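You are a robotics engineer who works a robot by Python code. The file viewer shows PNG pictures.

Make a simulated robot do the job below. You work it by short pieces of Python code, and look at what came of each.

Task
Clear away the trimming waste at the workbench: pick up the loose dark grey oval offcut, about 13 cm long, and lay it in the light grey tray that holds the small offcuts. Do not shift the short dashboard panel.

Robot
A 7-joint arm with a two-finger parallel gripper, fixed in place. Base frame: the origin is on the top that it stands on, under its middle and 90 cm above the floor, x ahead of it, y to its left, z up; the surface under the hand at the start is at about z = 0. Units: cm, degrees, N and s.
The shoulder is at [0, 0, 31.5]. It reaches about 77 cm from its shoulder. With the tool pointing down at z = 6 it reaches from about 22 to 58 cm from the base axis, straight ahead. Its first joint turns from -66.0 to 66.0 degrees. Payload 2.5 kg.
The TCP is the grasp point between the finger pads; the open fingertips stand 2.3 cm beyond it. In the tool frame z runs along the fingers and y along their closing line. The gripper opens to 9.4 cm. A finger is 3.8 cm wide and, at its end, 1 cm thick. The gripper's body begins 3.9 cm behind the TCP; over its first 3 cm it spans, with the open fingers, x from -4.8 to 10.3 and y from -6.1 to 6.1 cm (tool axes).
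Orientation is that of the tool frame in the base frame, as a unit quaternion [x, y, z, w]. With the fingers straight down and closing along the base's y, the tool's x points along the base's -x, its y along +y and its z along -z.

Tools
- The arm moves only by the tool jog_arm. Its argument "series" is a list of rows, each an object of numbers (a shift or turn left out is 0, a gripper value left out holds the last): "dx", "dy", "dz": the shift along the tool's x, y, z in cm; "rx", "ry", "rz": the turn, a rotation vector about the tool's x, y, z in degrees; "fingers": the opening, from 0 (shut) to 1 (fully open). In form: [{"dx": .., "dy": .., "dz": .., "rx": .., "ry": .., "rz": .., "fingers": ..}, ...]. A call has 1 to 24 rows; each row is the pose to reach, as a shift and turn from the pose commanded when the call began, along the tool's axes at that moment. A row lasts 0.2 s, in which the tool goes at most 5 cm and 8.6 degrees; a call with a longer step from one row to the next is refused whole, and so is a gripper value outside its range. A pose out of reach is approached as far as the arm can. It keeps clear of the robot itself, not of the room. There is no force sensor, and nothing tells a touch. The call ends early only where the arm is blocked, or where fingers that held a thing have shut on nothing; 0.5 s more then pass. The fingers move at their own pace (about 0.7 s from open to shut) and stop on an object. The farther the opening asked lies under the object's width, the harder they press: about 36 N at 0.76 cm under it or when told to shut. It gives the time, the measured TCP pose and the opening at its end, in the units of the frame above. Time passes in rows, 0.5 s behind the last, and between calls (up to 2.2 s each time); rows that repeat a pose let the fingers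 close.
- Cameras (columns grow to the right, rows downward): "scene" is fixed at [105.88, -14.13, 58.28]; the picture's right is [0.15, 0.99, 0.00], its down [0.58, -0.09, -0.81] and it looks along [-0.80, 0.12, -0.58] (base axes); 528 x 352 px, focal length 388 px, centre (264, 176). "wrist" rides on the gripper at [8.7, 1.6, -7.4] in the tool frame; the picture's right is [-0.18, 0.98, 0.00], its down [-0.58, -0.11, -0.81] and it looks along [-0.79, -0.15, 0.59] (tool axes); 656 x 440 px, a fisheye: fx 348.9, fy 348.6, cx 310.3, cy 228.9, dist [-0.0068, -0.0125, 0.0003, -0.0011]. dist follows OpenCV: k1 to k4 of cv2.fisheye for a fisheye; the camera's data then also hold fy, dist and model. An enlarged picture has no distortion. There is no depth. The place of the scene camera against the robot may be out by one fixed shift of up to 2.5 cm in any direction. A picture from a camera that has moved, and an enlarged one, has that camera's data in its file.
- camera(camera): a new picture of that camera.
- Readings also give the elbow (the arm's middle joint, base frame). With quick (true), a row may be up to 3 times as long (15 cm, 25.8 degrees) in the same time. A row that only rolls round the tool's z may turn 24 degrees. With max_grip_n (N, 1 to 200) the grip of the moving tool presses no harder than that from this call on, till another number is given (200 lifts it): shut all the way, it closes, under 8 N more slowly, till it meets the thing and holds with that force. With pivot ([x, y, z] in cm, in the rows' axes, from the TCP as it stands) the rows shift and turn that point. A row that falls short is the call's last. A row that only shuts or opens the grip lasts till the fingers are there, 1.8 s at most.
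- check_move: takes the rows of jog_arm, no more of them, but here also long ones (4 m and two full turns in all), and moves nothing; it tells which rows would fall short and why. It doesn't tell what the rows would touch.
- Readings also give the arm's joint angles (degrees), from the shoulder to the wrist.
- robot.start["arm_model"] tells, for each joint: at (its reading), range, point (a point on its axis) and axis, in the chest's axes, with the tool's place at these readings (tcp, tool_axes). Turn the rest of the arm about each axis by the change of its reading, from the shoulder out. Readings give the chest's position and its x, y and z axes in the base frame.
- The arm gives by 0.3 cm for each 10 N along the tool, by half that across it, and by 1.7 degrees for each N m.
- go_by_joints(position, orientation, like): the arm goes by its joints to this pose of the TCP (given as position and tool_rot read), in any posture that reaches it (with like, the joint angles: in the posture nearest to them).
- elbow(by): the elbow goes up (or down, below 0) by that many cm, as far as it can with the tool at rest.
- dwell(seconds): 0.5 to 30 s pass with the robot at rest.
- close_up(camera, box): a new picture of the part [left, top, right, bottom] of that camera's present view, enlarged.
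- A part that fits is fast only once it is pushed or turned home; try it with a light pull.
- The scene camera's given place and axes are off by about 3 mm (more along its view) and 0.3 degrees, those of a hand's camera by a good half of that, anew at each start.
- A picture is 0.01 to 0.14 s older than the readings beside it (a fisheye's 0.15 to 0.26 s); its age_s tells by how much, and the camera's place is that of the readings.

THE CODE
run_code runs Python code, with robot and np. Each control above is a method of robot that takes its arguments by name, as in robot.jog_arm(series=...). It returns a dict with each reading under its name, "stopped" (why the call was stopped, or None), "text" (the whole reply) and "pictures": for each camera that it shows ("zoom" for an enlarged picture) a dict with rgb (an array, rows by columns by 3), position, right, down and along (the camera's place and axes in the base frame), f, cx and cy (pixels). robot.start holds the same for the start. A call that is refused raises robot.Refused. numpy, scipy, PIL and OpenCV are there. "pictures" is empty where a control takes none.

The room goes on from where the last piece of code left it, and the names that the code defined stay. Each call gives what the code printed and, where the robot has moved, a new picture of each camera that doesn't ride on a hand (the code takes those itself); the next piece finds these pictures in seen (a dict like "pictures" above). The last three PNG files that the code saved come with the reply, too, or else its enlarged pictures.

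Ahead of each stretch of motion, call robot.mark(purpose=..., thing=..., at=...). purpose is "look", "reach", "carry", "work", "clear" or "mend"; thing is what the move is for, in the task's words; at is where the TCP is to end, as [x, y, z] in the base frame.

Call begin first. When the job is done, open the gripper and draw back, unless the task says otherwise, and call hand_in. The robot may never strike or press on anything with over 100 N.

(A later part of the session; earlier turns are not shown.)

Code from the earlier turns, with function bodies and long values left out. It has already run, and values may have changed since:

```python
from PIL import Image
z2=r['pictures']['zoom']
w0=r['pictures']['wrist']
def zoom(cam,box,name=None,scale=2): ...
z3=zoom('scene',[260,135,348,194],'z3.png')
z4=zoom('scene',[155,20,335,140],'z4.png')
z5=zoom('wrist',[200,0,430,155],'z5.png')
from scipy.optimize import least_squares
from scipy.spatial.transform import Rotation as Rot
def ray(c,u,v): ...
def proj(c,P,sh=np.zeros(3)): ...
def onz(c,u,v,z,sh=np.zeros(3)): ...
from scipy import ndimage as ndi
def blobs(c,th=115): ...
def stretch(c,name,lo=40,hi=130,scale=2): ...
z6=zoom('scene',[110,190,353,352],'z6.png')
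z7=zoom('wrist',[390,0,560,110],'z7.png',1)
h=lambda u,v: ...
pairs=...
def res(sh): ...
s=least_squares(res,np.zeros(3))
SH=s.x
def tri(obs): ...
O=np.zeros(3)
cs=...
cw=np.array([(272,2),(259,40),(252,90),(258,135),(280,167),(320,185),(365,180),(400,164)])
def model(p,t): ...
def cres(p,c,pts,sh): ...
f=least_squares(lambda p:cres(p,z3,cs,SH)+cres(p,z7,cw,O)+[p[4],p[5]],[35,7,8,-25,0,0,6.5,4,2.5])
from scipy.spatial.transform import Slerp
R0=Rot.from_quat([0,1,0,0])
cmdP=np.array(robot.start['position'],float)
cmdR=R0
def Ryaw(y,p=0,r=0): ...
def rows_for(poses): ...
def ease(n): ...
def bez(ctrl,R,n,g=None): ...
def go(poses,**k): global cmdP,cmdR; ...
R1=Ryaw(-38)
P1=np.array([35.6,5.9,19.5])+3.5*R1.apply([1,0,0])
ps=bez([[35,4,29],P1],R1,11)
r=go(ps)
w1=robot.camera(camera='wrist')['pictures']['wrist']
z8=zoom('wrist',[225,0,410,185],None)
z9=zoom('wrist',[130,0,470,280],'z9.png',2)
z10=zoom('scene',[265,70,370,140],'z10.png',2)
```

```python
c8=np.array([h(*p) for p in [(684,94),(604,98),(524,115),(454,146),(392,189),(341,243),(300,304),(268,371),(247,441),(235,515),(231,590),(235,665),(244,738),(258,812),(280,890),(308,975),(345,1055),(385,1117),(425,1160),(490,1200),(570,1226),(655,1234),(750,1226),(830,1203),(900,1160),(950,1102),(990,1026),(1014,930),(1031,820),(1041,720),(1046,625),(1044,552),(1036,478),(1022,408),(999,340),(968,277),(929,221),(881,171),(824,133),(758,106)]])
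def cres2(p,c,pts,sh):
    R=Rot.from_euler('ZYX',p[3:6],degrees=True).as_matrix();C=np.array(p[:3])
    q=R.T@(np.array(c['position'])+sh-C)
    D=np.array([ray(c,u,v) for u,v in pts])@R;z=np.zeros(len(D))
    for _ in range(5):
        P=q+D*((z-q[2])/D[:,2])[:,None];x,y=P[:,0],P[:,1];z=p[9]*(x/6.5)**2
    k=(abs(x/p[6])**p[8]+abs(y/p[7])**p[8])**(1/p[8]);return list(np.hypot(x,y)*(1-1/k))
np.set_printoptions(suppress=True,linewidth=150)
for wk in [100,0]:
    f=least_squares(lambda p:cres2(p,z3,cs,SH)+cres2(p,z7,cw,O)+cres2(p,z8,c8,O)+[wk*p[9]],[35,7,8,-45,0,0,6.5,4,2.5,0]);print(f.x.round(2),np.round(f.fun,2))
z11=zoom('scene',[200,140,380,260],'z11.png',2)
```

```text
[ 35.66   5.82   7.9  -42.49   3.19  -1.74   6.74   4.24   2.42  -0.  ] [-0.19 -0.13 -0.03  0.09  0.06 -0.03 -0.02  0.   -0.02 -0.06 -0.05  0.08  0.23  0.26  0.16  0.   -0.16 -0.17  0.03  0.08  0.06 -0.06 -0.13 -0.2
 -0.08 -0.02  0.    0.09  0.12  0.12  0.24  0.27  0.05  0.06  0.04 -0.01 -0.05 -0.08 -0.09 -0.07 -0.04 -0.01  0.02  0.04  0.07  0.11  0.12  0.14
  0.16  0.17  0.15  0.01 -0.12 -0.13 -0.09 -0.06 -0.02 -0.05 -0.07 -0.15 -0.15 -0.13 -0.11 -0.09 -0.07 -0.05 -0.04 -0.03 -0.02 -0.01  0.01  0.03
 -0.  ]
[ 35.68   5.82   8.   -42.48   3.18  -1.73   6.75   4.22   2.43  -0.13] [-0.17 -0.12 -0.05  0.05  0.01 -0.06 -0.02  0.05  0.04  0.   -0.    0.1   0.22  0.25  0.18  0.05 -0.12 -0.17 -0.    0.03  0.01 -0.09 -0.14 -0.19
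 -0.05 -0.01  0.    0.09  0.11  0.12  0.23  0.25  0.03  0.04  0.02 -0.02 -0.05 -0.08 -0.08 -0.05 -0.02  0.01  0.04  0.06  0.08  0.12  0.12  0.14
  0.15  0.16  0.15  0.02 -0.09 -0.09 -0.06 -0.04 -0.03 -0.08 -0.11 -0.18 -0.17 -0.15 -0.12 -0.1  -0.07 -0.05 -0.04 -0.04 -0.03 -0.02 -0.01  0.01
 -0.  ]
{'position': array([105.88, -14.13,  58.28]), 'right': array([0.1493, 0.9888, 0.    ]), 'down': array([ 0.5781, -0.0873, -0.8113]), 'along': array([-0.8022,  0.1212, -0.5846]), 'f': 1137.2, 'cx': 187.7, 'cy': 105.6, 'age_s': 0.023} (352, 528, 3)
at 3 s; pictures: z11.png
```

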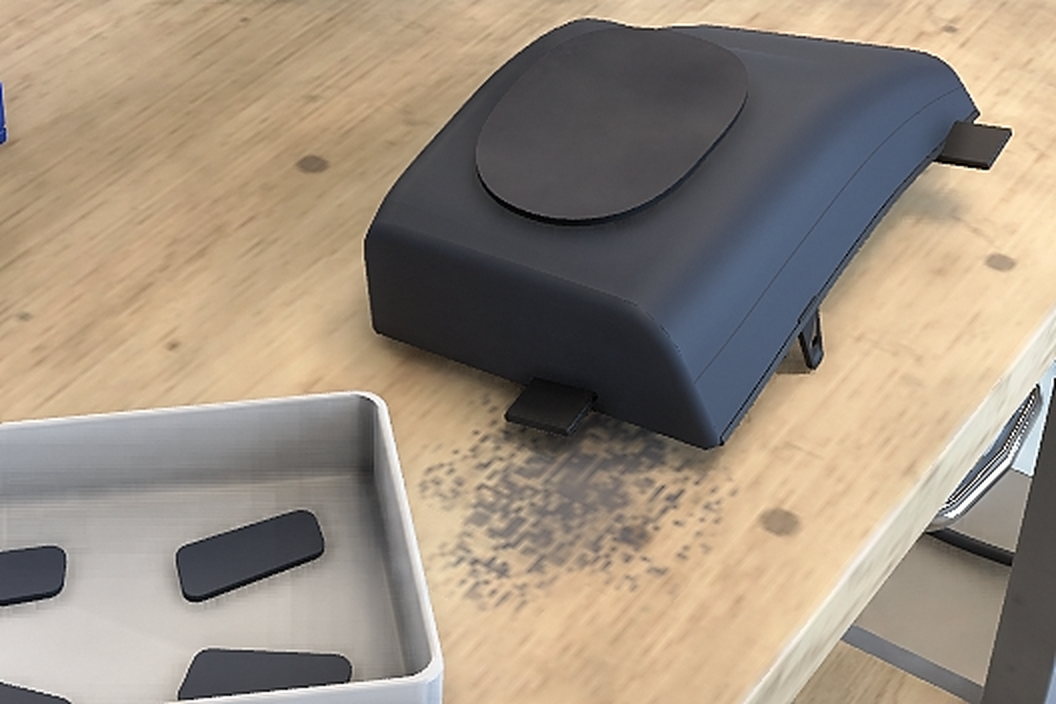

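```python
TP={0:(np.array(robot.start['position'],float),R0),1:(np.array(r['position'],float),Rot.from_quat(r['tool_rot']))}
def axes(c): return np.stack([c['right'],c['down'],c['along']],1).astype(float)
def ortho(M): u,_,vt=np.linalg.svd(M);return u@vt
Mw=R0.as_matrix().T@ortho(axes(w0)); pw=R0.inv().apply(w0['position']-TP[0][0]); print(Mw,pw)
def toolpose(c):
    R=ortho(axes(c))@Mw.T;return np.array(c['position'])-R@pw,Rot.from_matrix(R)
print(toolpose(w1)[0],toolpose(w1)[1].as_quat(),TP[1][0])
TP[1]=toolpose(w1)
def iss(c): return c['position'][0]>100
def corr(c,e):
    c=dict(c);A=ortho(axes(c))
    if iss(c): t=e[0:3];rv=e[3:6];c['position']=np.array(c['position'])+t
    else: t=e[6:9];rv=e[9:12];c['position']=np.array(c['position'])+A@t
    A=A@Rot.from_rotvec(rv,degrees=True).as_matrix();c['right'],c['down'],c['along']=A.T
    return c
g=z9['rgb'].astype(float).mean(2);l,n=ndi.label(g<125)
cen=lambda u,v:tuple(np.array(ndi.center_of_mass(l==l[v//2,u//2]))[::-1])
print(cen(592,1075),cen(684,1120))
feat=[([(z6,h(968,168)),(z7,(325,354)),(z11,h(779,521))],0),
([(z6,h(797,370)),(z5,h(1164,928)),(z7,(69,588)),(z9,h(1036,999))],0),
([(z6,h(197,570)),(z5,h(396,1206))],0),([(z6,h(347,673)),(z5,h(591,1288))],0),
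([(z11,h(312,164)),(z9,h(185,509))],0),([(z11,h(172,345)),(z9,h(436,858))],0),
([(z2,(346.2,146.2)),(z5,(423.9,284.7))],None),([(z2,(179.9,163.3)),(z5,(230.9,322.7)),(z9,cen(592,1075))],None),
([(z5,(256.6,434.2)),(z9,cen(684,1120))],None),
([(z6,h(257,113)),(z5,h(163,585)),(z9,h(451,1150))],None),([(z6,h(672,75)),(z5,h(1100,407)),(z9,h(735,957))],None),([(z6,h(714,281)),(z5,h(1072,980)),(z9,h(956,1090))],None)]
tips=[(z9,1,h(275,766),1,-1),(z9,1,h(406,964),-1,-1),(z9,1,h(1113,632),1,1),(z10,1,h(259,452),-1,-1),(z10,1,h(331,388),1,-1),(z10,1,h(671,559),-1,1),(z4,0,h(174,404),-1,-1),(z4,0,h(499,383),-1,1)]
conts=[(z3,cs),(z7,cw),(z8,c8)]
NH=6
def rays(c,pts):
    pts=np.array(pts,float);D=np.outer((pts[:,0]-c['cx'])/c['f'],c['right'])+np.outer((pts[:,1]-c['cy'])/c['f'],c['down'])+c['along'];return D/np.linalg.norm(D,axis=1)[:,None]
def local(p,c,pts):
    R=Rot.from_euler('ZYX',p[3:6],degrees=True).as_matrix();q=R.T@(c['position']-p[:3]);D=rays(c,pts)@R;z=np.zeros(len(D))
    for _ in range(5):
        P=q+D*((z-q[2])/D[:,2])[:,None];x,y=P[:,0],P[:,1];z=p[9]*(x/6.5)**2
    return x,y
def cres3(p,fo,c,pts):
    x,y=local(p,c,pts);k=(abs(x/p[6])**p[8]+abs(y/p[7])**p[8])**(1/p[8]);t=np.arctan2(y/p[7],x/p[6])
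    return np.hypot(x,y)*(1-1/k)-sum(fo[2*i]*np.cos((i+3)*t)+fo[2*i+1]*np.sin((i+3)*t) for i in range(NH))
def BA(wk=1/.5,verbose=True):
    X0=[tri([(c,uv,SH if iss(c) else O) for c,uv in ob])[0] for ob,_ in feat]
    x0=np.r_[SH,np.zeros(9),[35.7,5.8,7.9,-42.5,3,-1,6.7,4.2,2.4,0],np.zeros(2*NH),[1.5,4.7,2.3,0],np.ravel(X0)]
    def F(x,parts=False):
        e=x[:12];p=x[12:22];fo=x[22:22+2*NH];wt,gy,tz,z0=x[22+2*NH:26+2*NH];X=x[26+2*NH:].reshape(-1,3)
        a=[];b=[];cc=[]
        for (ob,z),P in zip(feat,X):
            for c,uv in ob: a+=list((proj(corr(c,e),P)[0]-uv)/c['f']/.0012)
            if z is not None:a.append((P[2]-z0)/.03)
        for c,k,uv,sx,sy in tips:
            P=TP[k][0]+TP[k][1].apply([sx*wt,sy*gy,tz]);b+=list((proj(corr(c,e),P)[0]-uv)/c['f']/(.0012 if iss(c) else .004))
        for c,pts in conts: cc+=list(cres3(p,fo,corr(c,e),pts)/.05)
        pr=list(e[:3]/2)+list(e[3:6]/.25)+list(e[6:9]/.17)+list(e[9:12]/.17)+list(fo/.15)+[p[9]*wk,(gy-4.7)/.1,(tz-2.3)/.06,z0/.1]
        return (a,b,cc,pr) if parts else np.r_[a,b,cc,pr]
    s=least_squares(F,x0);sd=np.sqrt(np.diag(np.linalg.inv(s.jac.T@s.jac)))
    x=s.x
    print('e',x[:12].round(2));print('p',x[12:22].round(2));print('sd',sd[12:22].round(2));print('fo',x[22:22+2*NH].round(2));print('tip',x[22+2*NH:26+2*NH].round(2),'cost',s.cost)
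    if verbose:
        for q in F(x,True):print(np.round(q,1))
    return x
x=BA();x=BA(100,False)
import matplotlib;matplotlib.use('Agg');import matplotlib.pyplot as plt
plt.figure(figsize=(10,7))
for c,pts in conts: plt.plot(*local(x[12:22],corr(c,x[:12]),pts),'o')
plt.axis('equal');plt.grid();plt.savefig('fit.png')
```

```text
[[-0.18347043 -0.58023098 -0.79351787]
 [ 0.9830252  -0.10849187 -0.14795598]
 [-0.00024159 -0.80719361  0.59028673]] [ 8.53  1.63 -7.51]
[32.74443722  8.19866351 19.49759699] [ 0.32734534  0.94490346 -0.00128672 -0.00090278] [32.8   8.12 19.47]
(np.float64(295.58090185676394), np.float64(537.685676392573)) (np.float64(341.4839160839161), np.float64(559.2867132867133))
e [ 0.81 -0.24 -1.92 -0.06  0.24 -0.26 -0.03 -0.14 -0.24  0.37  0.31 -0.  ]
p [ 35.42   6.1    8.12 -43.49   3.26  -0.87   6.72   4.19   2.43  -0.37]
sd [0.03 0.03 0.07 0.21 0.16 0.27 0.16 0.13 0.45 0.04]
fo [-0.    0.04 -0.   -0.03 -0.01 -0.    0.02  0.    0.    0.    0.01 -0.  ]
tip [ 1.9   4.83  2.27 -0.1 ] cost 52.29532390672786
[-0.1 -0.1  0.2  0.2 -0.2 -0.5 -0.2 -0.4 -0.9 -0.4  0.1 -0.1 -0.3  0.9  0.3 -0.3  0.3  0.8 -0.3 -0.7  0.4  0.6  0.9 -0.6 -1.   0.6  0.6 -0.6 -0.1
  0.2 -0.2  0.5 -1.2  0.1  0.5 -0.5  1.1 -0.1 -0.5  0.   0.   0.1  0.  -0.1  0.1  0.2 -0.3 -0.5  0.6  0.4  0.2  0.9 -0.2 -0.9  0.8  1.3 -1.8 -0.4
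  0.6  0.6 -0.3 -0.7 -1.  -1.4 -2.5 -2.4  3.9  1. ]
[ 0.5 -0.5  0.1 -0.4 -0.7  0.1 -0.7 -0.  -0.1 -0.5 -0.3  0.1 -0.4 -0.8  0.8  0.4]
[-0.7 -0.   0.5  0.8 -0.4 -1.2 -0.6  0.7  1.1  0.7  0.1 -0.7 -0.9 -0.6  0.3 -0.  -0.9 -0.2  1.7  1.1  0.6 -0.5 -0.5 -1.1  1.3  1.2  0.2  0.1 -0.4
 -0.6 -0.3 -1.  -0.2  0.1  0.4  0.4  0.4  0.1 -0.2 -0.2 -0.3 -0.5 -0.6 -0.8 -0.6 -0.1  0.1  0.5  0.3  0.2  0.1 -1.  -1.  -0.3  0.8  1.7  1.3 -0.2
 -0.4 -1.  -0.3 -0.1  0.2  0.2  0.3  0.4  0.3  0.2  0.1  0.2 -0.1 -0.2]
[ 0.4 -0.1 -1.  -0.2  1.  -1.  -0.1 -0.8 -1.4  2.2  1.8 -0.  -0.   0.2 -0.  -0.2 -0.1 -0.   0.1  0.   0.   0.   0.  -0.  -0.7  1.3 -0.6 -1. ]
e [ 0.9  -0.31 -1.8  -0.1   0.32 -0.27 -0.06 -0.13 -0.2   0.38  0.39 -0.01]
p [ 35.41   6.09   7.84 -43.36   3.4   -0.8    6.7    4.23   2.42  -0.02]
sd [0.03 0.03 0.06 0.21 0.16 0.28 0.16 0.13 0.45 0.01]
fo [ 0.    0.06 -0.   -0.02 -0.   -0.01  0.02 -0.    0.01 -0.    0.01 -0.  ]
tip [ 1.88  4.82  2.26 -0.12] cost 90.17429172409639
Traceback (most recent call last):
  File "code9", line 61, in <module>
    import matplotlib;matplotlib.use('Agg');import matplotlib.pyplot as plt
    ^^^^^^^^^^^^^^^^^
ModuleNotFoundError: No module named 'matplotlib'
at 3 s; pictures: none, as the robot has not moved
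```

```python
R2=Ryaw(-43.5,3.3,-0.8);C=np.array([35.42,6.1,8.1]);P2=C-R2.apply([0,0,2.3+1.5])
ps=bez([P2-R2.apply([0,0,3.0]),P2],R2,7)
robot.mark(purpose='reach',thing='dark grey oval offcut',at=[35.5,6.0,10.2])
r2=go(ps)
w2=robot.camera(camera='wrist')['pictures']['wrist']
z12=zoom('wrist',[160,0,480,300],None);stretch(z12,'z12.png',20,180)
z13=zoom('scene',[260,125,350,185],None);stretch(z13,'z13.png',20,160)
```

```text
time_s: 4.4
position: [35.71, 6.08, 11.9]
tool_rot: [0.37, 0.929, 0.002, -0.031]
finger_gap: 9.4
joint angles: [-6.7, 36.7, 2.3, 114.6, 1.5, 31.7, 50.7]
elbow: [20.0, 2.35, 53.55]
joints allow a turn about the tool's z of: [170.0, -280.0]
chest position: [0.01, 0.0, 31.49]
chest axes: [[1.0, 0.0, 0.0], [0.0, 1.0, 0.0], [0.0, 0.0, 1.0]]
{'position': array([30.79, 12.87, 19.89]), 'right': array([ 0.8075,  0.5891, -0.0294]), 'down': array([ 0.3924, -0.4993,  0.7725]), 'along': array([ 0.4403, -0.6353, -0.6343]), 'f': 545.6, 'cx': 303.6, 'cy': 503.9, 'age_s': 0.229} (656, 656, 3)
{'position': array([105.88, -14.13,  58.28]), 'right': array([0.1493, 0.9888, 0.    ]), 'down': array([ 0.5781, -0.0873, -0.8113]), 'along': array([-0.8022,  0.1212, -0.5846]), 'f': 2274.4, 'cx': 23.5, 'cy': 299.2, 'age_s': 0.026} (352, 528, 3)
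at 4 s; pictures: scene, z12.png, z13.png
```

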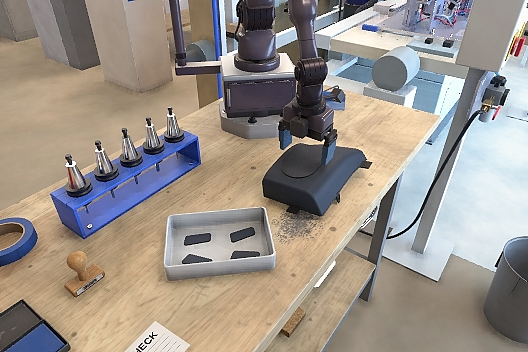

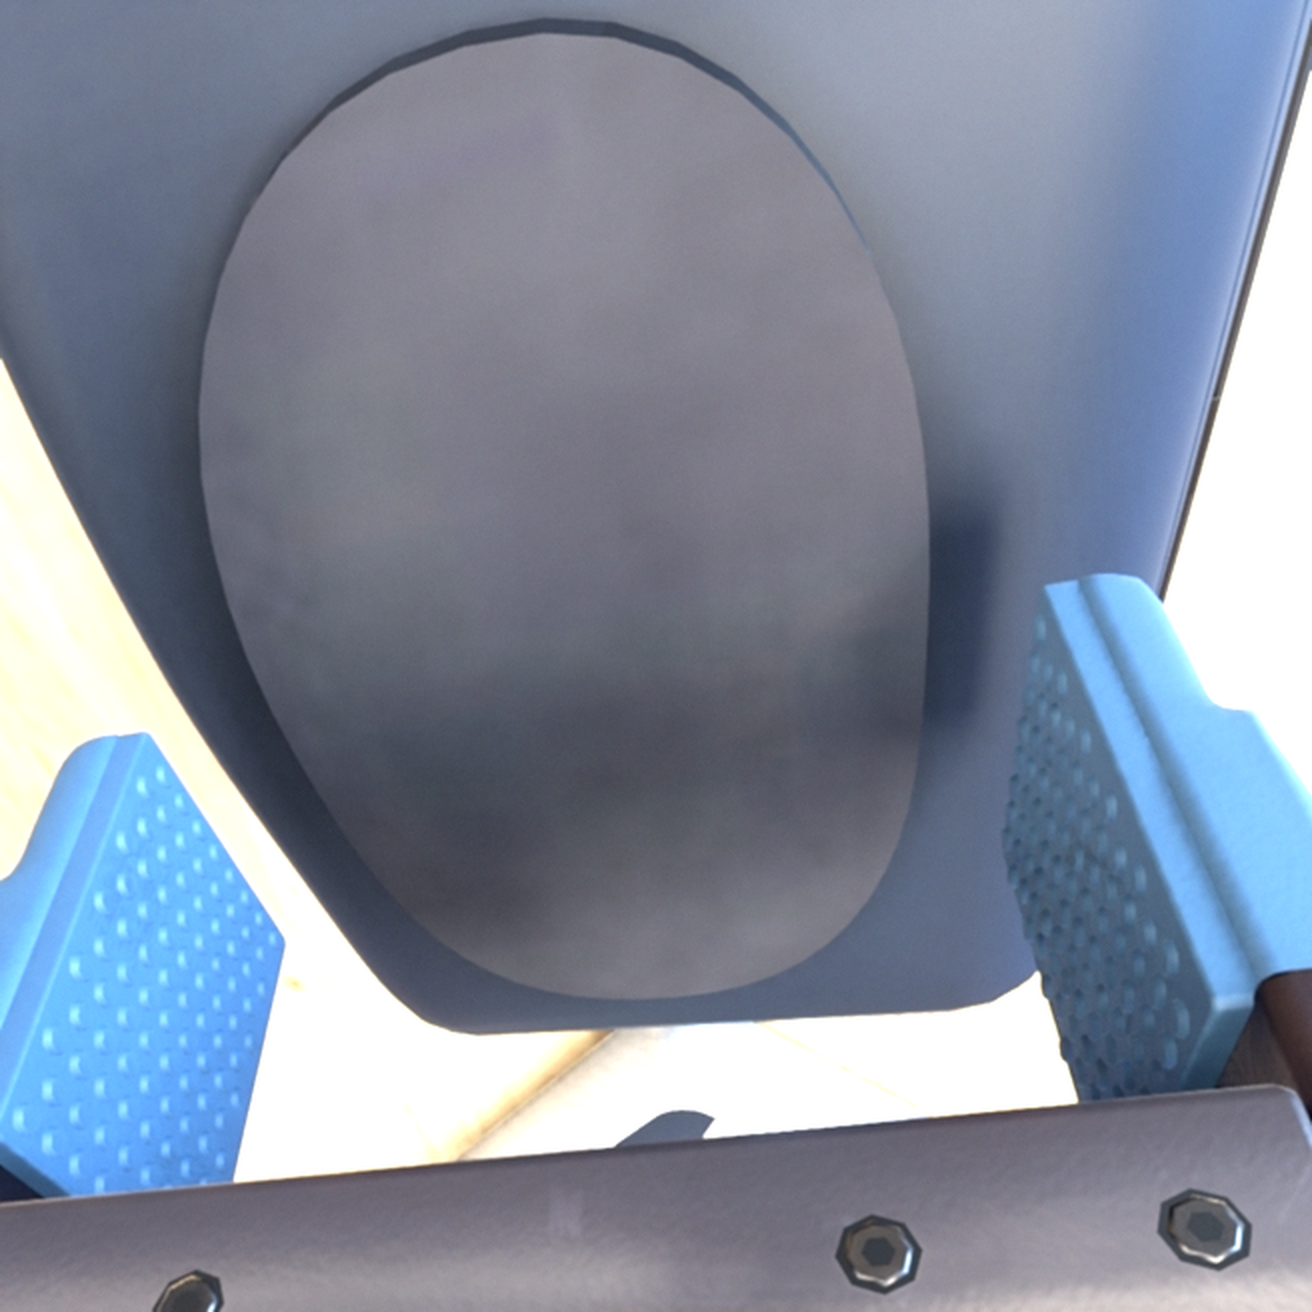

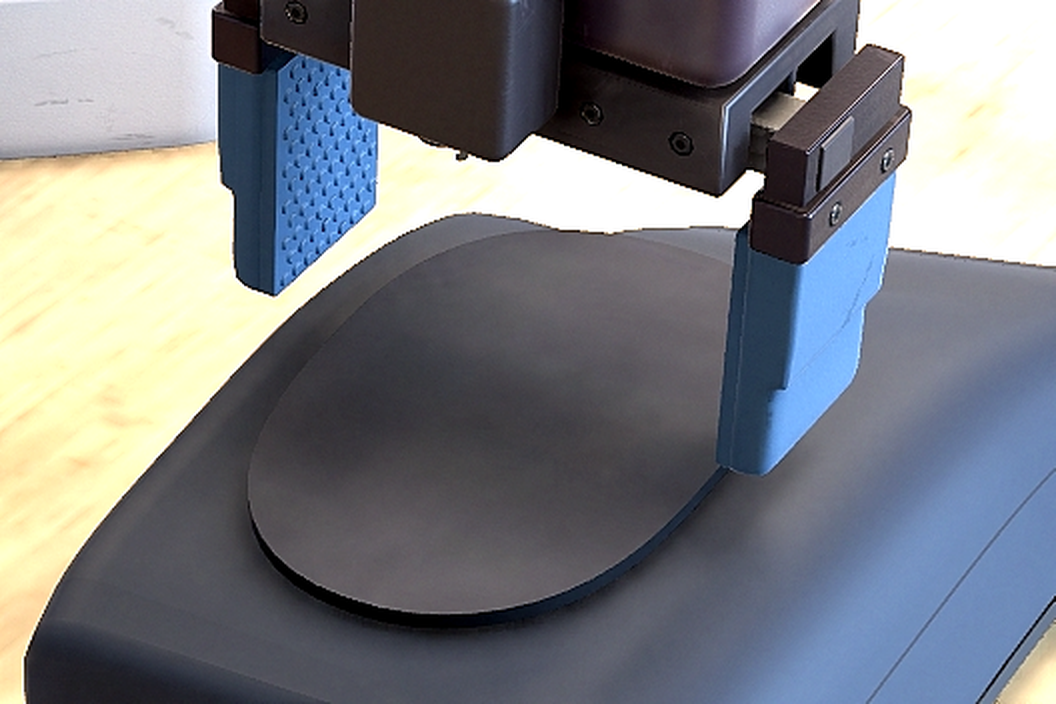

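```python
rr=robot.camera(camera='wrist');print(rr['text'])
TP[2]=toolpose(w2);print(TP[2][0],TP[2][1].as_quat(),P2,R2.as_quat())
def snap(c,pts,rad=2.5,inner=False):
    # subpixel snap along the outline normal
    g=ndi.gaussian_filter(c['rgb'].astype(float),(0.7,0.7,0));o=[];ce=pts.mean(0)
    for i,p in enumerate(pts):
        t=pts[min(i+1,len(pts)-1)]-pts[max(i-1,0)];t/=np.linalg.norm(t);n=np.array([-t[1],t[0]])
        s=np.arange(-rad,rad+.01,.1);pr=0
        for k in np.arange(-2,2.1,1):
            q=p+np.outer(s,n)+k*t;pr=pr+np.stack([ndi.map_coordinates(g[...,ch],[q[:,1],q[:,0]],order=3,mode='nearest',prefilter=False) for ch in range(3)],1)
        d=np.linalg.norm(np.gradient(pr,axis=0),axis=1);j=d.argmax();o.append(p+n*(s[j] if 0<j<len(s)-1 else 0))
    return np.array(o)
c12=np.array([h(*p) for p in [(541,33),(466,45),(394,71),(333,110),(283,160),(245,220),(218,285),(203,355),(199,422),(203,490),(214,555),(232,618),(256,678),(286,740),(322,802),(360,857),(400,906),(445,946),(500,976),(570,994),(640,998),(720,991),(790,968),(840,936),(880,884),(905,822),(918,755),(925,680),(929,600),(929,520),(923,452),(913,385),(897,322),(872,257),(835,193),(792,137),(740,90),(680,56),(612,37)]])
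c12s=snap(z12,c12);c8s=snap(z8,c8);css=snap(z3,cs,2);cws=snap(z7,cw,2.5)
for a,b in [(c12,c12s),(c8,c8s),(cs,css),(cw,cws)]:print(np.linalg.norm(a-b,axis=1).round(1))
tips2=tips+[(z12,2,h(147,733),1,-1),(z12,2,h(285,944),-1,-1),(z12,2,h(1045,586),1,1),(z13,2,h(274,295),-1,-1),(z13,2,h(375,207),1,-1),(z13,2,h(717,466),-1,1)]
conts=[(z3,css,.05),(z7,cws[1:],.06),(z8,c8s,.03),(z12,c12s,.03)]
feat2=feat[:9]
def kof(c): return int(np.argmin([np.linalg.norm(toolpose(c)[0]-TP[k][0]) for k in sorted(TP)]))
KO={id(c):kof(c) for c in [z5,z7,z8,z9,z12]}
def local(p,c,pts):
    R=Rot.from_euler('ZYX',p[3:6],degrees=True).as_matrix();q=R.T@(c['position']-p[:3]);D=rays(c,pts)@R;z=np.zeros(len(D))
    for _ in range(6):
        P=q+D*((z-q[2])/D[:,2])[:,None];x,y=P[:,0],P[:,1];z=p[9]*(x/6.5)**2+p[10]*(x/6.5)**3+p[11]*x*y/27
    return x,y
def BA2():
    X0=[tri([(c,uv,SH if iss(c) else O) for c,uv in ob])[0] for ob,_ in feat2]
    x0=np.r_[[.8,-.2,-1.9],np.zeros(9),[35.4,6.1,8.1,-43.5,3,-1,6.7,4.2,2.4,-.3,0,0],np.zeros(12),[1.9,4.8,2.3,0],np.zeros(18),np.ravel(X0)]
    def un(x): return x[:12],x[12:24],x[24:36],x[36:40],x[40:58].reshape(3,6),x[58:].reshape(-1,3)
    def F(x,parts=False):
        e,p,fo,(wt,gy,tz,z0),pe,X=un(x);cache={}
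        dR=[Rot.from_rotvec(q[3:],degrees=True) for q in pe]
        def cc_(c):
            if id(c) not in cache:
                d=corr(c,e)
                if not iss(c):
                    k=KO[id(c)];d['position']=TP[k][0]+pe[k,:3]+dR[k].apply(d['position']-TP[k][0])
                    for n in ['right','down','along']:d[n]=dR[k].apply(d[n])
                cache[id(c)]=d
            return cache[id(c)]
        a=[];b=[];cc=[]
        for (ob,z),P in zip(feat2,X):
            for c,uv in ob: a+=list((proj(cc_(c),P)[0]-uv)/c['f']/.0008)
            if z is not None:a.append((P[2]-z0)/.03)
        for c,k,uv,sx,sy in tips2:
            P=TP[k][0]+pe[k,:3]+(dR[k]*TP[k][1]).apply([sx*wt,sy*gy,tz]);b+=list((proj(cc_(c),P)[0]-uv)/c['f']/(.0007 if iss(c) else .003))
        for c,pts,sg in conts: cc+=list(cres3(p,fo,cc_(c),pts)/sg)
        pr=list(e[:3]/2)+list(e[3:6]/.3)+list(e[6:9]/.2)+list(e[9:12]/.2)+list(fo/.1)+[p[9]*2,p[10]/.15,p[11]/.15,(gy-4.75)/.1,(tz-2.28)/.04,z0/.1]+list((pe/[.05,.05,.05,.15,.15,.15]).ravel())
        return (a,b,cc,pr) if parts else np.r_[a,b,cc,pr]
    s=least_squares(F,x0);sd=np.sqrt(np.diag(np.linalg.inv(s.jac.T@s.jac)))
    for q in un(s.x):print(q.round(2))
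    print('sd',sd[12:24].round(2),s.cost)
    for q in F(s.x,True):print(np.round(q,1))
    return un(s.x)
e,p,fo,tp,pe,X=BA2()
Tt=TP[2][0]+pe[2,:3];Rt=Rot.from_rotvec(pe[2,3:],degrees=True)*TP[2][1]
Ro=Ryaw(*p[3:6]);print('offcut centre in tool',Rt.inv().apply(p[:3]-Tt),(Rt.inv()*Ro).as_rotvec(degrees=True))
```

```text
taken
[35.43033339  6.04396453 11.90937059] [ 0.36926936  0.92878057  0.0024159  -0.03163796] [35.61517686  5.98792739 11.89332911] [ 0.37020806  0.9284763   0.00418798 -0.02932933]
Traceback (most recent call last):
  File "code11", line 15, in <module>
    c12s=snap(z12,c12);c8s=snap(z8,c8);css=snap(z3,cs,2);cws=snap(z7,cw,2.5)
                                                             ~~~~^^^^^^^^^^^
  File "code11", line 8, in snap
    t=pts[min(i+1,len(pts)-1)]-pts[max(i-1,0)];t/=np.linalg.norm(t);n=np.array([-t[1],t[0]])
                                               ^^^^^^^^^^^^^^^^^^^^
numpy._core._exceptions._UFuncOutputCastingError: Cannot cast ufunc 'divide' output from dtype('float64') to dtype('int64') with casting rule 'same_kind'
at 4 s; pictures: none, as the robot has not moved
```

```python
cw=cw.astype(float)
c12s=snap(z12,c12);c8s=snap(z8,c8);css=snap(z3,cs,2);cws=snap(z7,cw,2.5)
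for a,b in [(c12,c12s),(c8,c8s),(cs,css),(cw,cws)]:print(np.linalg.norm(a-b,axis=1).round(1))
tips2=tips+[(z12,2,h(147,733),1,-1),(z12,2,h(285,944),-1,-1),(z12,2,h(1045,586),1,1),(z13,2,h(274,295),-1,-1),(z13,2,h(375,207),1,-1),(z13,2,h(717,466),-1,1)]
conts=[(z3,css,.05),(z7,cws[1:],.06),(z8,c8s,.03),(z12,c12s,.03)]
feat2=feat[:9]
def kof(c): return int(np.argmin([np.linalg.norm(toolpose(c)[0]-TP[k][0]) for k in sorted(TP)]))
KO={id(c):kof(c) for c in [z5,z7,z8,z9,z12]}
def local(p,c,pts):
    R=Rot.from_euler('ZYX',p[3:6],degrees=True).as_matrix();q=R.T@(c['position']-p[:3]);D=rays(c,pts)@R;z=np.zeros(len(D))
    for _ in range(6):
        P=q+D*((z-q[2])/D[:,2])[:,None];x,y=P[:,0],P[:,1];z=p[9]*(x/6.5)**2+p[10]*(x/6.5)**3+p[11]*x*y/27
    return x,y
def BA2():
    NP=len(TP)
    X0=[tri([(c,uv,SH if iss(c) else O) for c,uv in ob])[0] for ob,_ in feat2]
    x0=np.r_[[.8,-.2,-1.9],np.zeros(9),[35.4,6.1,8.1,-43.5,3,-1,6.7,4.2,2.4,-.3,0,0],np.zeros(12),[1.9,4.8,2.3,0],np.zeros(6*NP),np.ravel(X0)]
    def un(x): return x[:12],x[12:24],x[24:36],x[36:40],x[40:40+6*NP].reshape(NP,6),x[40+6*NP:].reshape(-1,3)
    def F(x,parts=False):
        e,p,fo,(wt,gy,tz,z0),pe,X=un(x);cache={}
        dR=[Rot.from_rotvec(q[3:],degrees=True) for q in pe]
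        def cc_(c):
            if id(c) not in cache:
                d=corr(c,e)
                if not iss(c):
                    k=KO[id(c)];d['position']=TP[k][0]+pe[k,:3]+dR[k].apply(d['position']-TP[k][0])
                    for n in ['right','down','along']:d[n]=dR[k].apply(d[n])
                cache[id(c)]=d
            return cache[id(c)]
        a=[];b=[];cc=[]
        for (ob,z),P in zip(feat2,X):
            for c,uv in ob: a+=list((proj(cc_(c),P)[0]-uv)/c['f']/.0008)
            if z is not None:a.append((P[2]-z0)/.03)
        for c,k,uv,sx,sy in tips2:
            P=TP[k][0]+pe[k,:3]+(dR[k]*TP[k][1]).apply([sx*wt,sy*gy,tz]);b+=list((proj(cc_(c),P)[0]-uv)/c['f']/(.0007 if iss(c) else .003))
        for c,pts,sg in conts: cc+=list(cres3(p,fo,cc_(c),pts)/sg)
        pr=list(e[:3]/2)+list(e[3:6]/.3)+list(e[6:9]/.2)+list(e[9:12]/.2)+list(fo/.1)+[p[9]*2,p[10]/.15,p[11]/.15,(gy-4.75)/.1,(tz-2.28)/.04,z0/.1]+list((pe/[.09,.09,.09,.15,.15,.15]).ravel())
        return (a,b,cc,pr) if parts else np.r_[a,b,cc,pr]
    s=least_squares(F,x0);sd=np.sqrt(np.diag(np.linalg.inv(s.jac.T@s.jac)))
    for q in un(s.x):print(q.round(2))
    print('sd',sd[12:24].round(2),s.cost)
    for q in F(s.x,True):print(np.round(q,1))
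    return un(s.x)
e,p,fo,tp,pe,X=BA2()
Tt=TP[2][0]+pe[2,:3];Rt=Rot.from_rotvec(pe[2,3:],degrees=True)*TP[2][1]
Ro=Ryaw(*p[3:6]);print('offcut centre in tool',Rt.inv().apply(p[:3]-Tt),(Rt.inv()*Ro).as_rotvec(degrees=True))
```

```text
[0.1 0.4 0.4 0.  0.  0.4 0.1 0.1 0.1 0.  0.2 0.2 0.1 0.4 0.7 0.2 0.7 0.5 0.3 0.4 0.4 0.3 0.5 1.7 1.2 0.7 0.3 0.2 0.4 0.3 0.2 0.2 0.6 0.7 0.5 0.8 1.2
 1.  0.1]
[0.1 0.3 0.3 0.7 0.4 0.5 0.3 0.1 0.5 0.5 0.5 1.1 0.7 0.4 0.7 1.3 0.8 1.1 1.1 0.2 0.1 0.1 0.1 0.4 1.5 1.1 1.  0.4 0.  0.2 0.2 0.1 0.1 0.3 0.5 0.6 0.6
 1.1 0.6 0.4]
[0.7 0.  0.  0.6 0.2 0.2 0.2 0.1 0.2 0.1 0.  0.  0.6 0.6 0.1 1.  0.8 0.4 0.5 1.1 0.5 0.7 0.3 1. ]
[0.5 0.  0.7 0.6 1.  0.6 0.  0. ]
[ 0.54 -0.38 -2.27  0.1   0.33 -0.15 -0.01 -0.14 -0.25  0.32  0.12  0.04]
[ 35.36   6.04   8.15 -43.86   4.89  -0.79   6.68   4.16   2.45  -0.39   0.19   0.04]
[-0.01  0.04 -0.   -0.01 -0.01 -0.    0.02  0.01  0.    0.    0.   -0.  ]
[ 1.89  4.83  2.27 -0.09]
[[-0.04 -0.01 -0.07  0.13  0.24 -0.07]
 [ 0.01 -0.05 -0.05  0.03  0.09  0.03]
 [ 0.03  0.07  0.2  -0.14 -0.12  0.12]]
[[ 49.97   9.03  -0.09]
 [ 60.66  -1.75  -0.11]
 [ 66.74 -25.99  -0.08]
 [ 71.75 -20.42  -0.07]
 [ 25.34  -4.47  -0.09]
 [ 36.8  -11.51  -0.11]
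 [ 49.29  -9.78   0.28]
 [ 49.31 -18.94   0.32]
 [ 55.27 -19.16   0.25]]
sd [0.06 0.06 0.07 0.22 0.44 0.27 0.11 0.08 0.31 0.03 0.05 0.02] 55.30941281002706
[ 0.   0.3  0.1  0.  -0.2 -0.3 -0.1 -0.9 -1.  -0.2  0.3  0.2 -0.3  0.8  0.4 -0.7 -0.2  0.4  0.2 -0.5  0.4  0.1  0.6 -0.1 -0.8  0.6  0.3  0.1 -0.1
  0.1 -0.1  0.1 -0.9  0.1  0.3 -0.5  1.4 -0.2 -0.6  0.  -0.3  0.   0.5  0.4 -0.7 -0.3 -0.1 -0.1  0.1  0.1]
[ 1.7 -0.6  1.  -0.9 -0.6 -0.1 -1.1  1.2 -0.3  0.3  0.2  1.2 -1.3 -0.5  1.4  1.   0.5 -0.8  0.9 -0.4 -0.1  0.5 -1.2 -2.1 -0.9 -3.2  0.  -2.9]
[-0.5 -0.4  0.5  1.   0.  -1.1 -1.   0.5  1.3  0.9  0.5 -0.5 -1.7 -0.2  1.7  0.4 -1.3 -0.6  1.2  1.7  1.2  0.8  0.2 -0.2  0.1  0.3  0.3 -0.4 -1.
  0.2  0.2 -0.1  0.3  0.5  0.6  0.6  0.5  0.4  0.4  0.7  0.3 -0.1 -0.2 -0.4 -0.4 -0.2 -0.1  0.1  0.   0.4  0.5 -0.   0.1  0.5  1.1  0.5  0.  -0.
 -0.3  0.  -0.1  0.1  0.2  0.3  0.5  0.3  0.2  0.1  0.  -0.1 -0.1 -0.4 -0.2 -0.2 -0.3 -0.4 -0.5 -0.6 -0.6 -0.5 -0.5 -0.4 -0.3 -0.1  0.  -0.1 -0.1
 -0.5  0.2 -0.2 -0.6 -0.7 -0.3  0.1 -0.2 -0.4 -0.5 -0.4 -0.1 -0.3 -0.2 -0.1  0.   0.   0.1 -0.1 -0.1 -0.1 -0.2 -0.3]
[ 0.3 -0.2 -1.1  0.3  1.1 -0.5 -0.  -0.7 -1.3  1.6  0.6  0.2 -0.1  0.4 -0.  -0.1 -0.1 -0.   0.2  0.1  0.   0.   0.  -0.  -0.8  1.3  0.3  0.8 -0.3
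 -0.9 -0.4 -0.2 -0.8  0.8  1.6 -0.4  0.1 -0.6 -0.6  0.2  0.6  0.2  0.3  0.7  2.2 -0.9 -0.8  0.8]
offcut centre in tool [-0.20344418 -0.04935312  3.95217845] [-0.35596217  1.60949386  0.55326827]
at 4 s; pictures: none, as the robot has not moved
```

```python
def BA3(zw,cwp,tipsw,zs,tipss,k,extra=True,verbose=True):
    T,Rk=toolpose(zw)
    x0=np.r_[[.8,-.2,-1.9],np.zeros(9),[35.4,6.1,8.1,-43.5,3,-1,6.7,4.2,2.4,-.3,0,0],np.zeros(12),[1.9,4.8,2.3],np.zeros(6)]
    def F(x,parts=False):
        e,p,fo,(wt,gy,tz),pe=x[:12],x[12:24],x[24:36],x[36:39],x[39:]
        W=corr(zw,e);S=corr(zs,e);b=[]
        for cam,tt,sg in [(W,tipsw,1.0),(S,tipss,.7)]:
            for uv,sx,sy in tt:b+=list((proj(cam,T+Rk.apply([sx*wt,sy*gy,tz]))[0]-uv)/sg)
        cc=list(cres3(p,fo,W,cwp)/.02)+list(cres3(p,fo,corr(z3,e),css)/.03)
        if extra:
            d=corr(z8,e);dR=Rot.from_rotvec(pe[3:],degrees=True);d['position']=d['position']+pe[:3]
            for n in ['right','down','along']:d[n]=dR.apply(d[n])
            cc+=list(cres3(p,fo,d,c8s)/.02)
        pr=list((e[:3]-[.7,-.3,-2.05])/.5)+list(e[3:6]/.3)+list(e[6:9]/.25)+list(e[9:12]/.25)+list(fo/.1)+[p[9]*2,p[10]/.2,p[11]/.2,(wt-1.9)/.03,(gy-4.8)/.1,(tz-2.28)/.02]+list(pe/[.2,.2,.2,.25,.25,.25])
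        return (b,cc,pr) if parts else np.r_[b,cc,pr]
    s=least_squares(F,x0);x=s.x;sd=np.sqrt(np.diag(np.linalg.inv(s.jac.T@s.jac)));p=x[12:24]
    print(x[:12].round(2),p.round(2),sd[12:24].round(2),x[24:].round(2),s.cost,sep='\n')
    if verbose:
        for q in F(x,True):print(np.round(q,1))
    print('IN TOOL',Rk.inv().apply(p[:3]-T).round(2),(Rk.inv()*Ryaw(*p[3:6])).as_rotvec(degrees=True).round(2));return x
tw=[(h(147,733),1,-1),(h(285,944),-1,-1),(h(1045,586),1,1)];ts=[(h(274,295),-1,-1),(h(375,207),1,-1),(h(717,466),-1,1)]
xa=BA3(z12,c12s,tw,z13,ts,2,False);xb=BA3(z12,c12s,tw,z13,ts,2,True)
```

```text
[ 0.29 -0.62 -2.06 -0.14  0.48 -0.3   0.02 -0.17 -0.29  0.09 -0.04 -0.04]
[ 35.28   5.99   8.05 -44.38   5.32  -0.81   6.65   4.15   2.43  -0.39   0.22   0.05]
[0.02 0.01 0.04 0.24 0.38 0.27 0.11 0.09 0.3  0.02 0.04 0.02]
[-0.01  0.04 -0.   -0.02 -0.01 -0.    0.02  0.01  0.    0.    0.   -0.    1.88  4.84  2.28  0.    0.    0.    0.    0.    0.  ]
62.69177904714083
[ 2.4 -2.   2.3 -2.4  0.4  0.6 -2.6 -0.8 -2.1 -3.6 -0.2 -0.6]
[-0.5  0.2  0.5  0.6  0.4  0.3  0.1  0.  -0.1 -0.4 -0.8 -1.1 -1.  -0.8 -0.7 -0.4 -0.8  0.6  0.4 -0.5 -1.1  0.1  1.2  0.6 -0.4 -1.1 -0.9 -0.2 -0.4
 -0.1  0.1  0.4  0.5  0.6  0.2  0.1 -0.3 -0.6 -0.8 -0.6 -0.5  0.9  1.5  0.2 -1.4 -1.6  0.5  1.8  1.4  0.9 -0.3 -2.2  0.1  2.5  0.5 -2.5 -1.4  1.9
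  2.8  2.1  1.7  0.8 -0. ]
[-0.8 -0.6 -0.  -0.5  1.6 -1.   0.1 -0.7 -1.2  0.3 -0.2 -0.2 -0.1  0.4 -0.  -0.2 -0.1 -0.   0.2  0.1  0.   0.   0.  -0.  -0.8  1.1  0.2 -0.7  0.4
  0.   0.   0.   0.   0.   0.   0. ]
IN TOOL [-0.17 -0.07  3.86] [-0.35  1.87  0.95]
[ 0.34 -0.62 -2.   -0.15  0.47 -0.27 -0.   -0.16 -0.32  0.12  0.02 -0.03]
[ 35.28   5.99   8.05 -44.2    5.18  -0.73   6.66   4.15   2.45  -0.4    0.22   0.04]
[0.02 0.01 0.03 0.23 0.36 0.25 0.11 0.09 0.3  0.02 0.03 0.02]
[-0.01  0.04 -0.   -0.02 -0.01 -0.    0.02  0.01  0.    0.    0.   -0.    1.88  4.85  2.28  0.13 -0.12 -0.21  0.12  0.44 -0.08]
73.40495251820047
[ 2.6 -2.1  2.4 -2.5  0.3  0.6 -2.8 -0.9 -2.2 -3.8 -0.1 -0.7]
[-0.2  0.1  0.2  0.1 -0.1 -0.2 -0.5 -0.5 -0.5 -0.6 -0.5 -0.5 -0.3 -0.1 -0.3 -0.2 -0.7  0.5 -0.1 -0.6 -0.7 -0.2  0.7  0.3 -0.2 -0.7 -0.6 -0.  -0.3
 -0.1  0.   0.2  0.2  0.4  0.1  0.2  0.1 -0.  -0.2 -0.6 -0.5  1.1  1.8  0.  -2.  -1.9  0.7  2.1  1.7  1.1 -0.4 -2.6 -0.2  2.8  0.6 -2.4 -1.6  1.8
  2.9  2.3  1.7  0.8  0.1 -0.5  0.   0.3  0.5  0.6  0.4  0.4  0.5  0.8  0.2 -0.3 -0.5 -0.8 -0.7 -0.5 -0.3 -0.1 -0.2  0.4  0.5 -0.4 -0.3  0.2  1.
  0.4 -0.3 -0.4 -0.8 -0.2 -0.3  0.   0.1  0.3  0.6  0.3  0.1 -0.1 -0.3 -0.5 -0.7]
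[-0.7 -0.6  0.1 -0.5  1.6 -0.9 -0.  -0.6 -1.3  0.5  0.1 -0.1 -0.1  0.4 -0.  -0.2 -0.1 -0.   0.2  0.1  0.   0.   0.  -0.  -0.8  1.1  0.2 -0.6  0.5
  0.   0.7 -0.6 -1.1  0.5  1.8 -0.3]
IN TOOL [-0.16 -0.07  3.85] [-0.41  1.72  0.77]
at 4 s; pictures: none, as the robot has not moved
```

```python
P3=cmdP+cmdR.apply([-0.15,-0.06,1.85]);R3=cmdR*Rot.from_rotvec([-0.3,1.2,0.6],degrees=True)
print(P3)
robot.mark(purpose='reach',thing='dark grey oval offcut',at=[float(v) for v in P3])
r3=go(bez([P3],R3,5))
z14=zoom('wrist',[160,0,480,300],None);stretch(z14,'z14.png',20,180)
z15=zoom('scene',[260,125,350,185],None);stretch(z15,'z15.png',20,160)
```

```text
[35.58752001  5.89585567 10.03877852]
time_s: 5.7
position: [35.67, 5.9, 10.15]
tool_rot: [0.378, 0.925, 0.007, -0.041]
finger_gap: 9.4
joint angles: [-5.5, 39.8, 2.8, 113.6, 2.5, 30.3, 50.1]
elbow: [21.21, 2.07, 52.71]
joints allow a turn about the tool's z of: [170.0, -280.0]
chest position: [0.01, 0.0, 31.49]
chest axes: [[1.0, 0.0, 0.0001], [0.0, 1.0, 0.0], [-0.0001, 0.0, 1.0]]
{'position': array([31.22, 12.77, 18.37]), 'right': array([ 0.8191,  0.5726, -0.033 ]), 'down': array([ 0.3936, -0.5194,  0.7584]), 'along': array([ 0.4172, -0.6343, -0.6509]), 'f': 545.6, 'cx': 303.6, 'cy': 503.9, 'age_s': 0.242} (656, 656, 3)
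{'position': array([105.88, -14.13,  58.28]), 'right': array([0.1493, 0.9888, 0.    ]), 'down': array([ 0.5781, -0.0873, -0.8113]), 'along': array([-0.8022,  0.1212, -0.5846]), 'f': 2274.4, 'cx': 23.5, 'cy': 299.2, 'age_s': 0.039} (352, 528, 3)
at 6 s; pictures: scene, z14.png, z15.png
```

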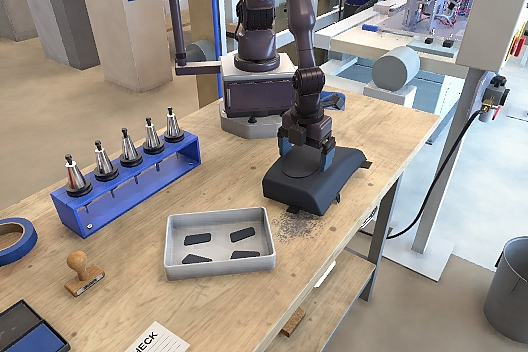

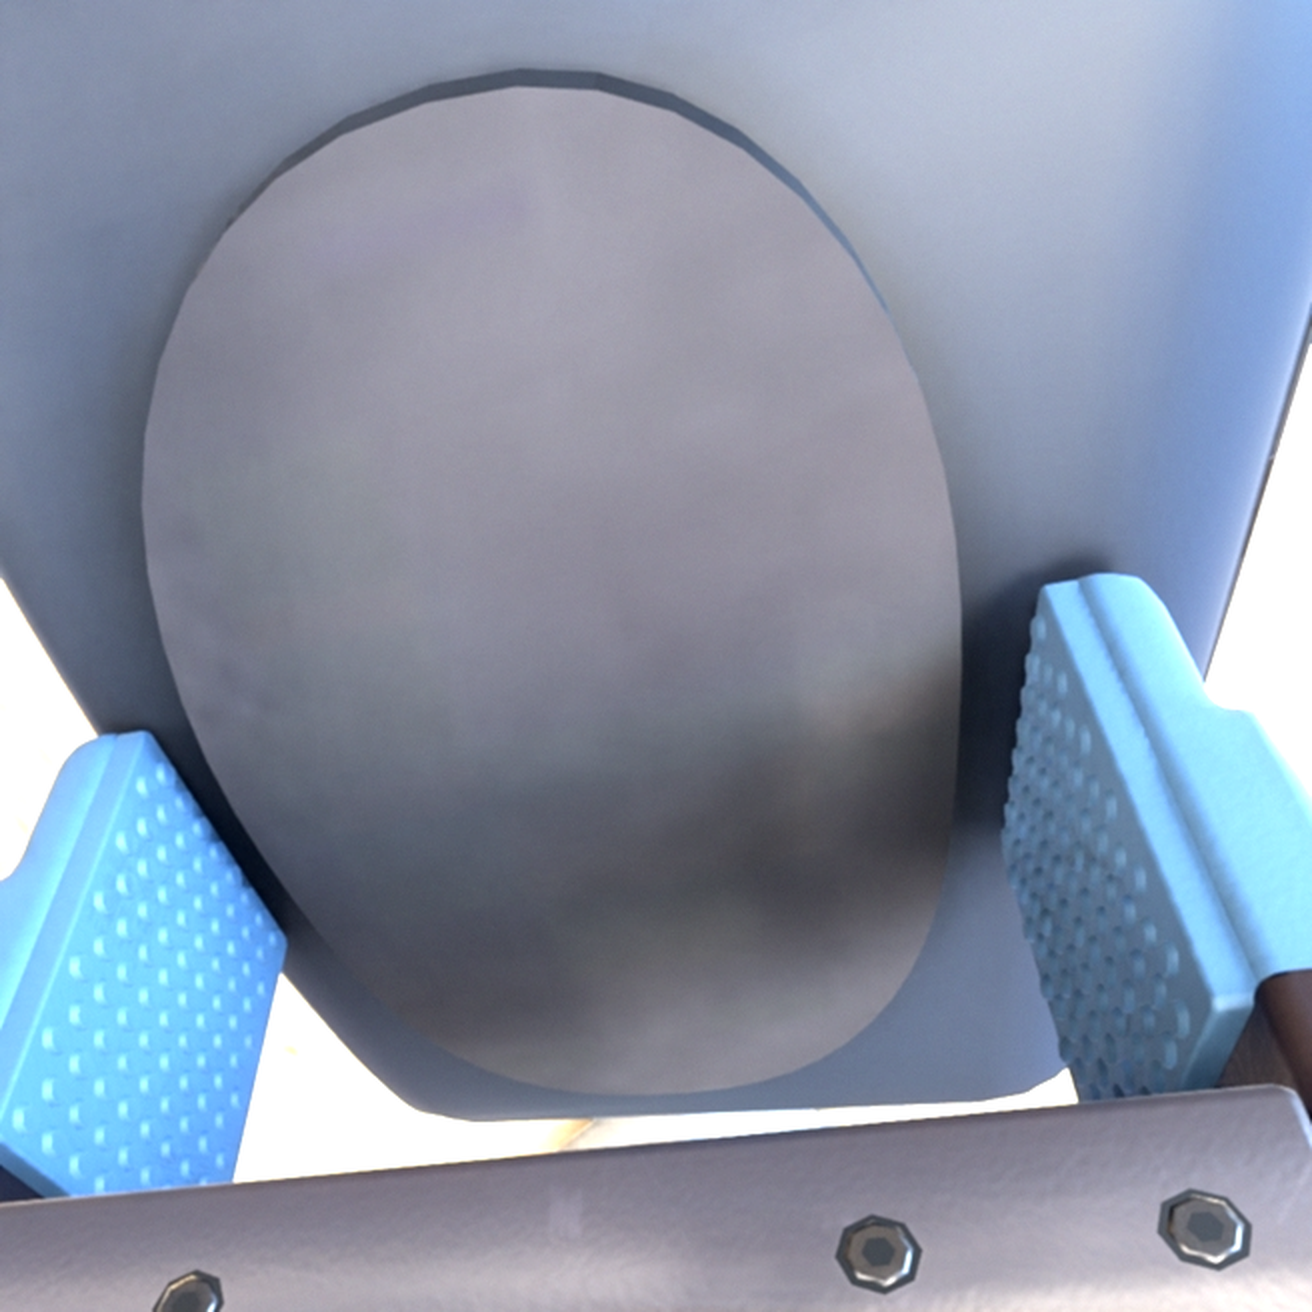

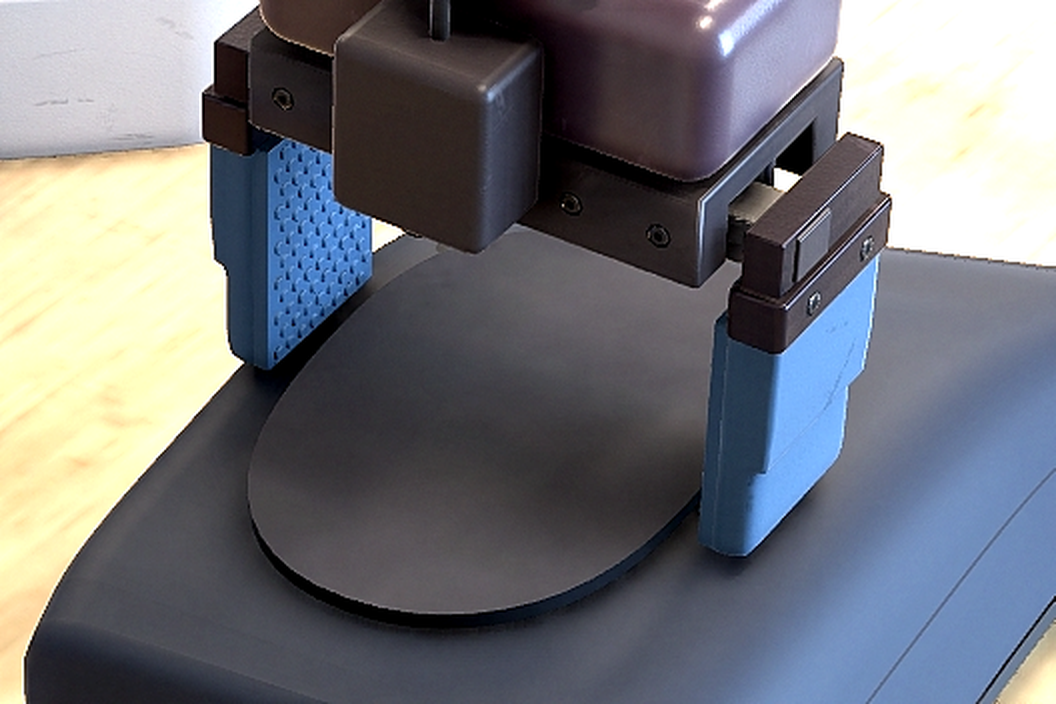

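```python
c14=np.array([h(*p) for p in [(517,86),(428,101),(344,133),(276,179),(222,238),(184,301),(160,365),(146,440),(142,502),(148,570),(163,635),(184,706),(214,775),(250,840),(290,900),(335,957),(385,1010),(435,1048),(500,1075),(570,1090),(650,1095),(730,1087),(800,1068),(855,1034),(900,988),(932,925),(948,855),(957,780),(961,700),(961,615),(956,540),(941,455),(916,375),(887,315),(848,254),(802,197),(743,149),(675,112),(599,90)]])
c14s=snap(z14,c14,3);print(np.linalg.norm(c14-c14s,axis=1).round(1))
ts3=[(h(269,369),-1,-1),(h(371,279),1,-1),(h(700,543),-1,1)]
tw3=[(h(148,731),1,-1),(h(286,941),-1,-1),(h(1044,586),1,1)]
xc=BA3(z14,c14s,tw3,z15,ts3,3,True)
z16=zoom('wrist',[390,70,490,200],None);stretch(z16,'z16.png',10,140,1)
z17=zoom('wrist',[140,120,250,230],None);stretch(z17,'z17.png',10,140,1)
d=np.abs(z15['rgb'].astype(int)-z13['rgb'].astype(int)).mean(2);Image.fromarray(np.clip(d*6,0,255).astype(np.uint8)).save('d.png')
```

```text
[0.1 0.5 0.3 0.3 0.6 0.7 0.9 1.  0.3 0.4 1.2 0.5 0.1 0.7 1.3 1.4 2.1 1.8 0.4 0.3 0.5 0.2 0.2 0.4 0.5 0.6 0.3 0.8 0.5 0.  0.3 0.6 0.2 0.4 0.4 0.6 0.2
 0.2 0.2]
[ 0.62 -0.32 -2.25  0.09  0.24  0.2  -0.05 -0.18 -0.22  0.14  0.34  0.09]
[ 35.51   5.94   8.18 -43.61   4.59  -0.88   6.67   4.18   2.43  -0.4    0.18   0.04]
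[0.02 0.01 0.03 0.24 0.34 0.24 0.11 0.09 0.3  0.02 0.03 0.01]
[-0.    0.04 -0.01 -0.01 -0.01  0.    0.02  0.01  0.    0.    0.   -0.    1.87  4.81  2.28  0.21 -0.2   0.13  0.27  0.43 -0.06]
47.93317492842944
[ 0.2 -0.7  0.2 -0.3 -0.7  0.8 -0.7  1.5  0.1 -2.1  1.3  0. ]
[-0.3 -0.   0.1  0.  -0.4 -0.5 -0.4 -0.4 -0.3 -0.3 -0.3  0.2  0.6  0.9  0.8  0.4 -0.1  1.1 -0.5 -1.1 -1.5  0.5  1.1  0.5 -0.5 -0.7 -0.7 -0.2 -0.1
  0.2  0.3  0.3  0.7 -0.   0.2  0.2  0.  -0.2 -0.3 -0.8 -0.4  1.4  2.  -0.2 -2.3 -1.8  0.9  2.3  1.7  1.1 -0.5 -2.4  0.   2.7  0.6 -2.1 -1.4  1.2
  1.6  0.7  0.2 -0.3 -0.6 -0.4  0.2  0.4  0.6  0.7  0.5  0.4  0.4  0.7  0.1 -0.6 -0.8 -1.  -1.  -0.8 -0.5 -0.1 -0.2  0.5  0.7  0.2  0.1 -0.2  0.6
  0.3 -0.2 -0.3 -0.7 -0.2 -0.4 -0.2 -0.1  0.1  0.4  0.2  0.1 -0.1 -0.3 -0.4 -0.5]
[-0.2 -0.  -0.4  0.3  0.8  0.7 -0.2 -0.7 -0.9  0.6  1.4  0.4 -0.   0.4 -0.1 -0.1 -0.1  0.   0.2  0.1  0.   0.   0.  -0.  -0.8  0.9  0.2 -1.   0.1
 -0.   1.  -1.   0.7  1.1  1.7 -0.2]
IN TOOL [-0.13 -0.04  2.03] [-0.1  -0.16 -0.97]
{'position': array([31.22, 12.77, 18.37]), 'right': array([ 0.8191,  0.5726, -0.033 ]), 'down': array([ 0.3936, -0.5194,  0.7584]), 'along': array([ 0.4172, -0.6343, -0.6509]), 'f': 1411.8, 'cx': -274.9, 'cy': 775.1, 'age_s': 0.242} (656, 656, 3)
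{'position': array([31.22, 12.77, 18.37]), 'right': array([ 0.8191,  0.5726, -0.033 ]), 'down': array([ 0.3936, -0.5194,  0.7584]), 'along': array([ 0.4172, -0.6343, -0.6509]), 'f': 1729.4, 'cx': 957.9, 'cy': 631.1, 'age_s': 0.242} (656, 656, 3)
at 6 s; pictures: z16.png, z17.png, d.png
```

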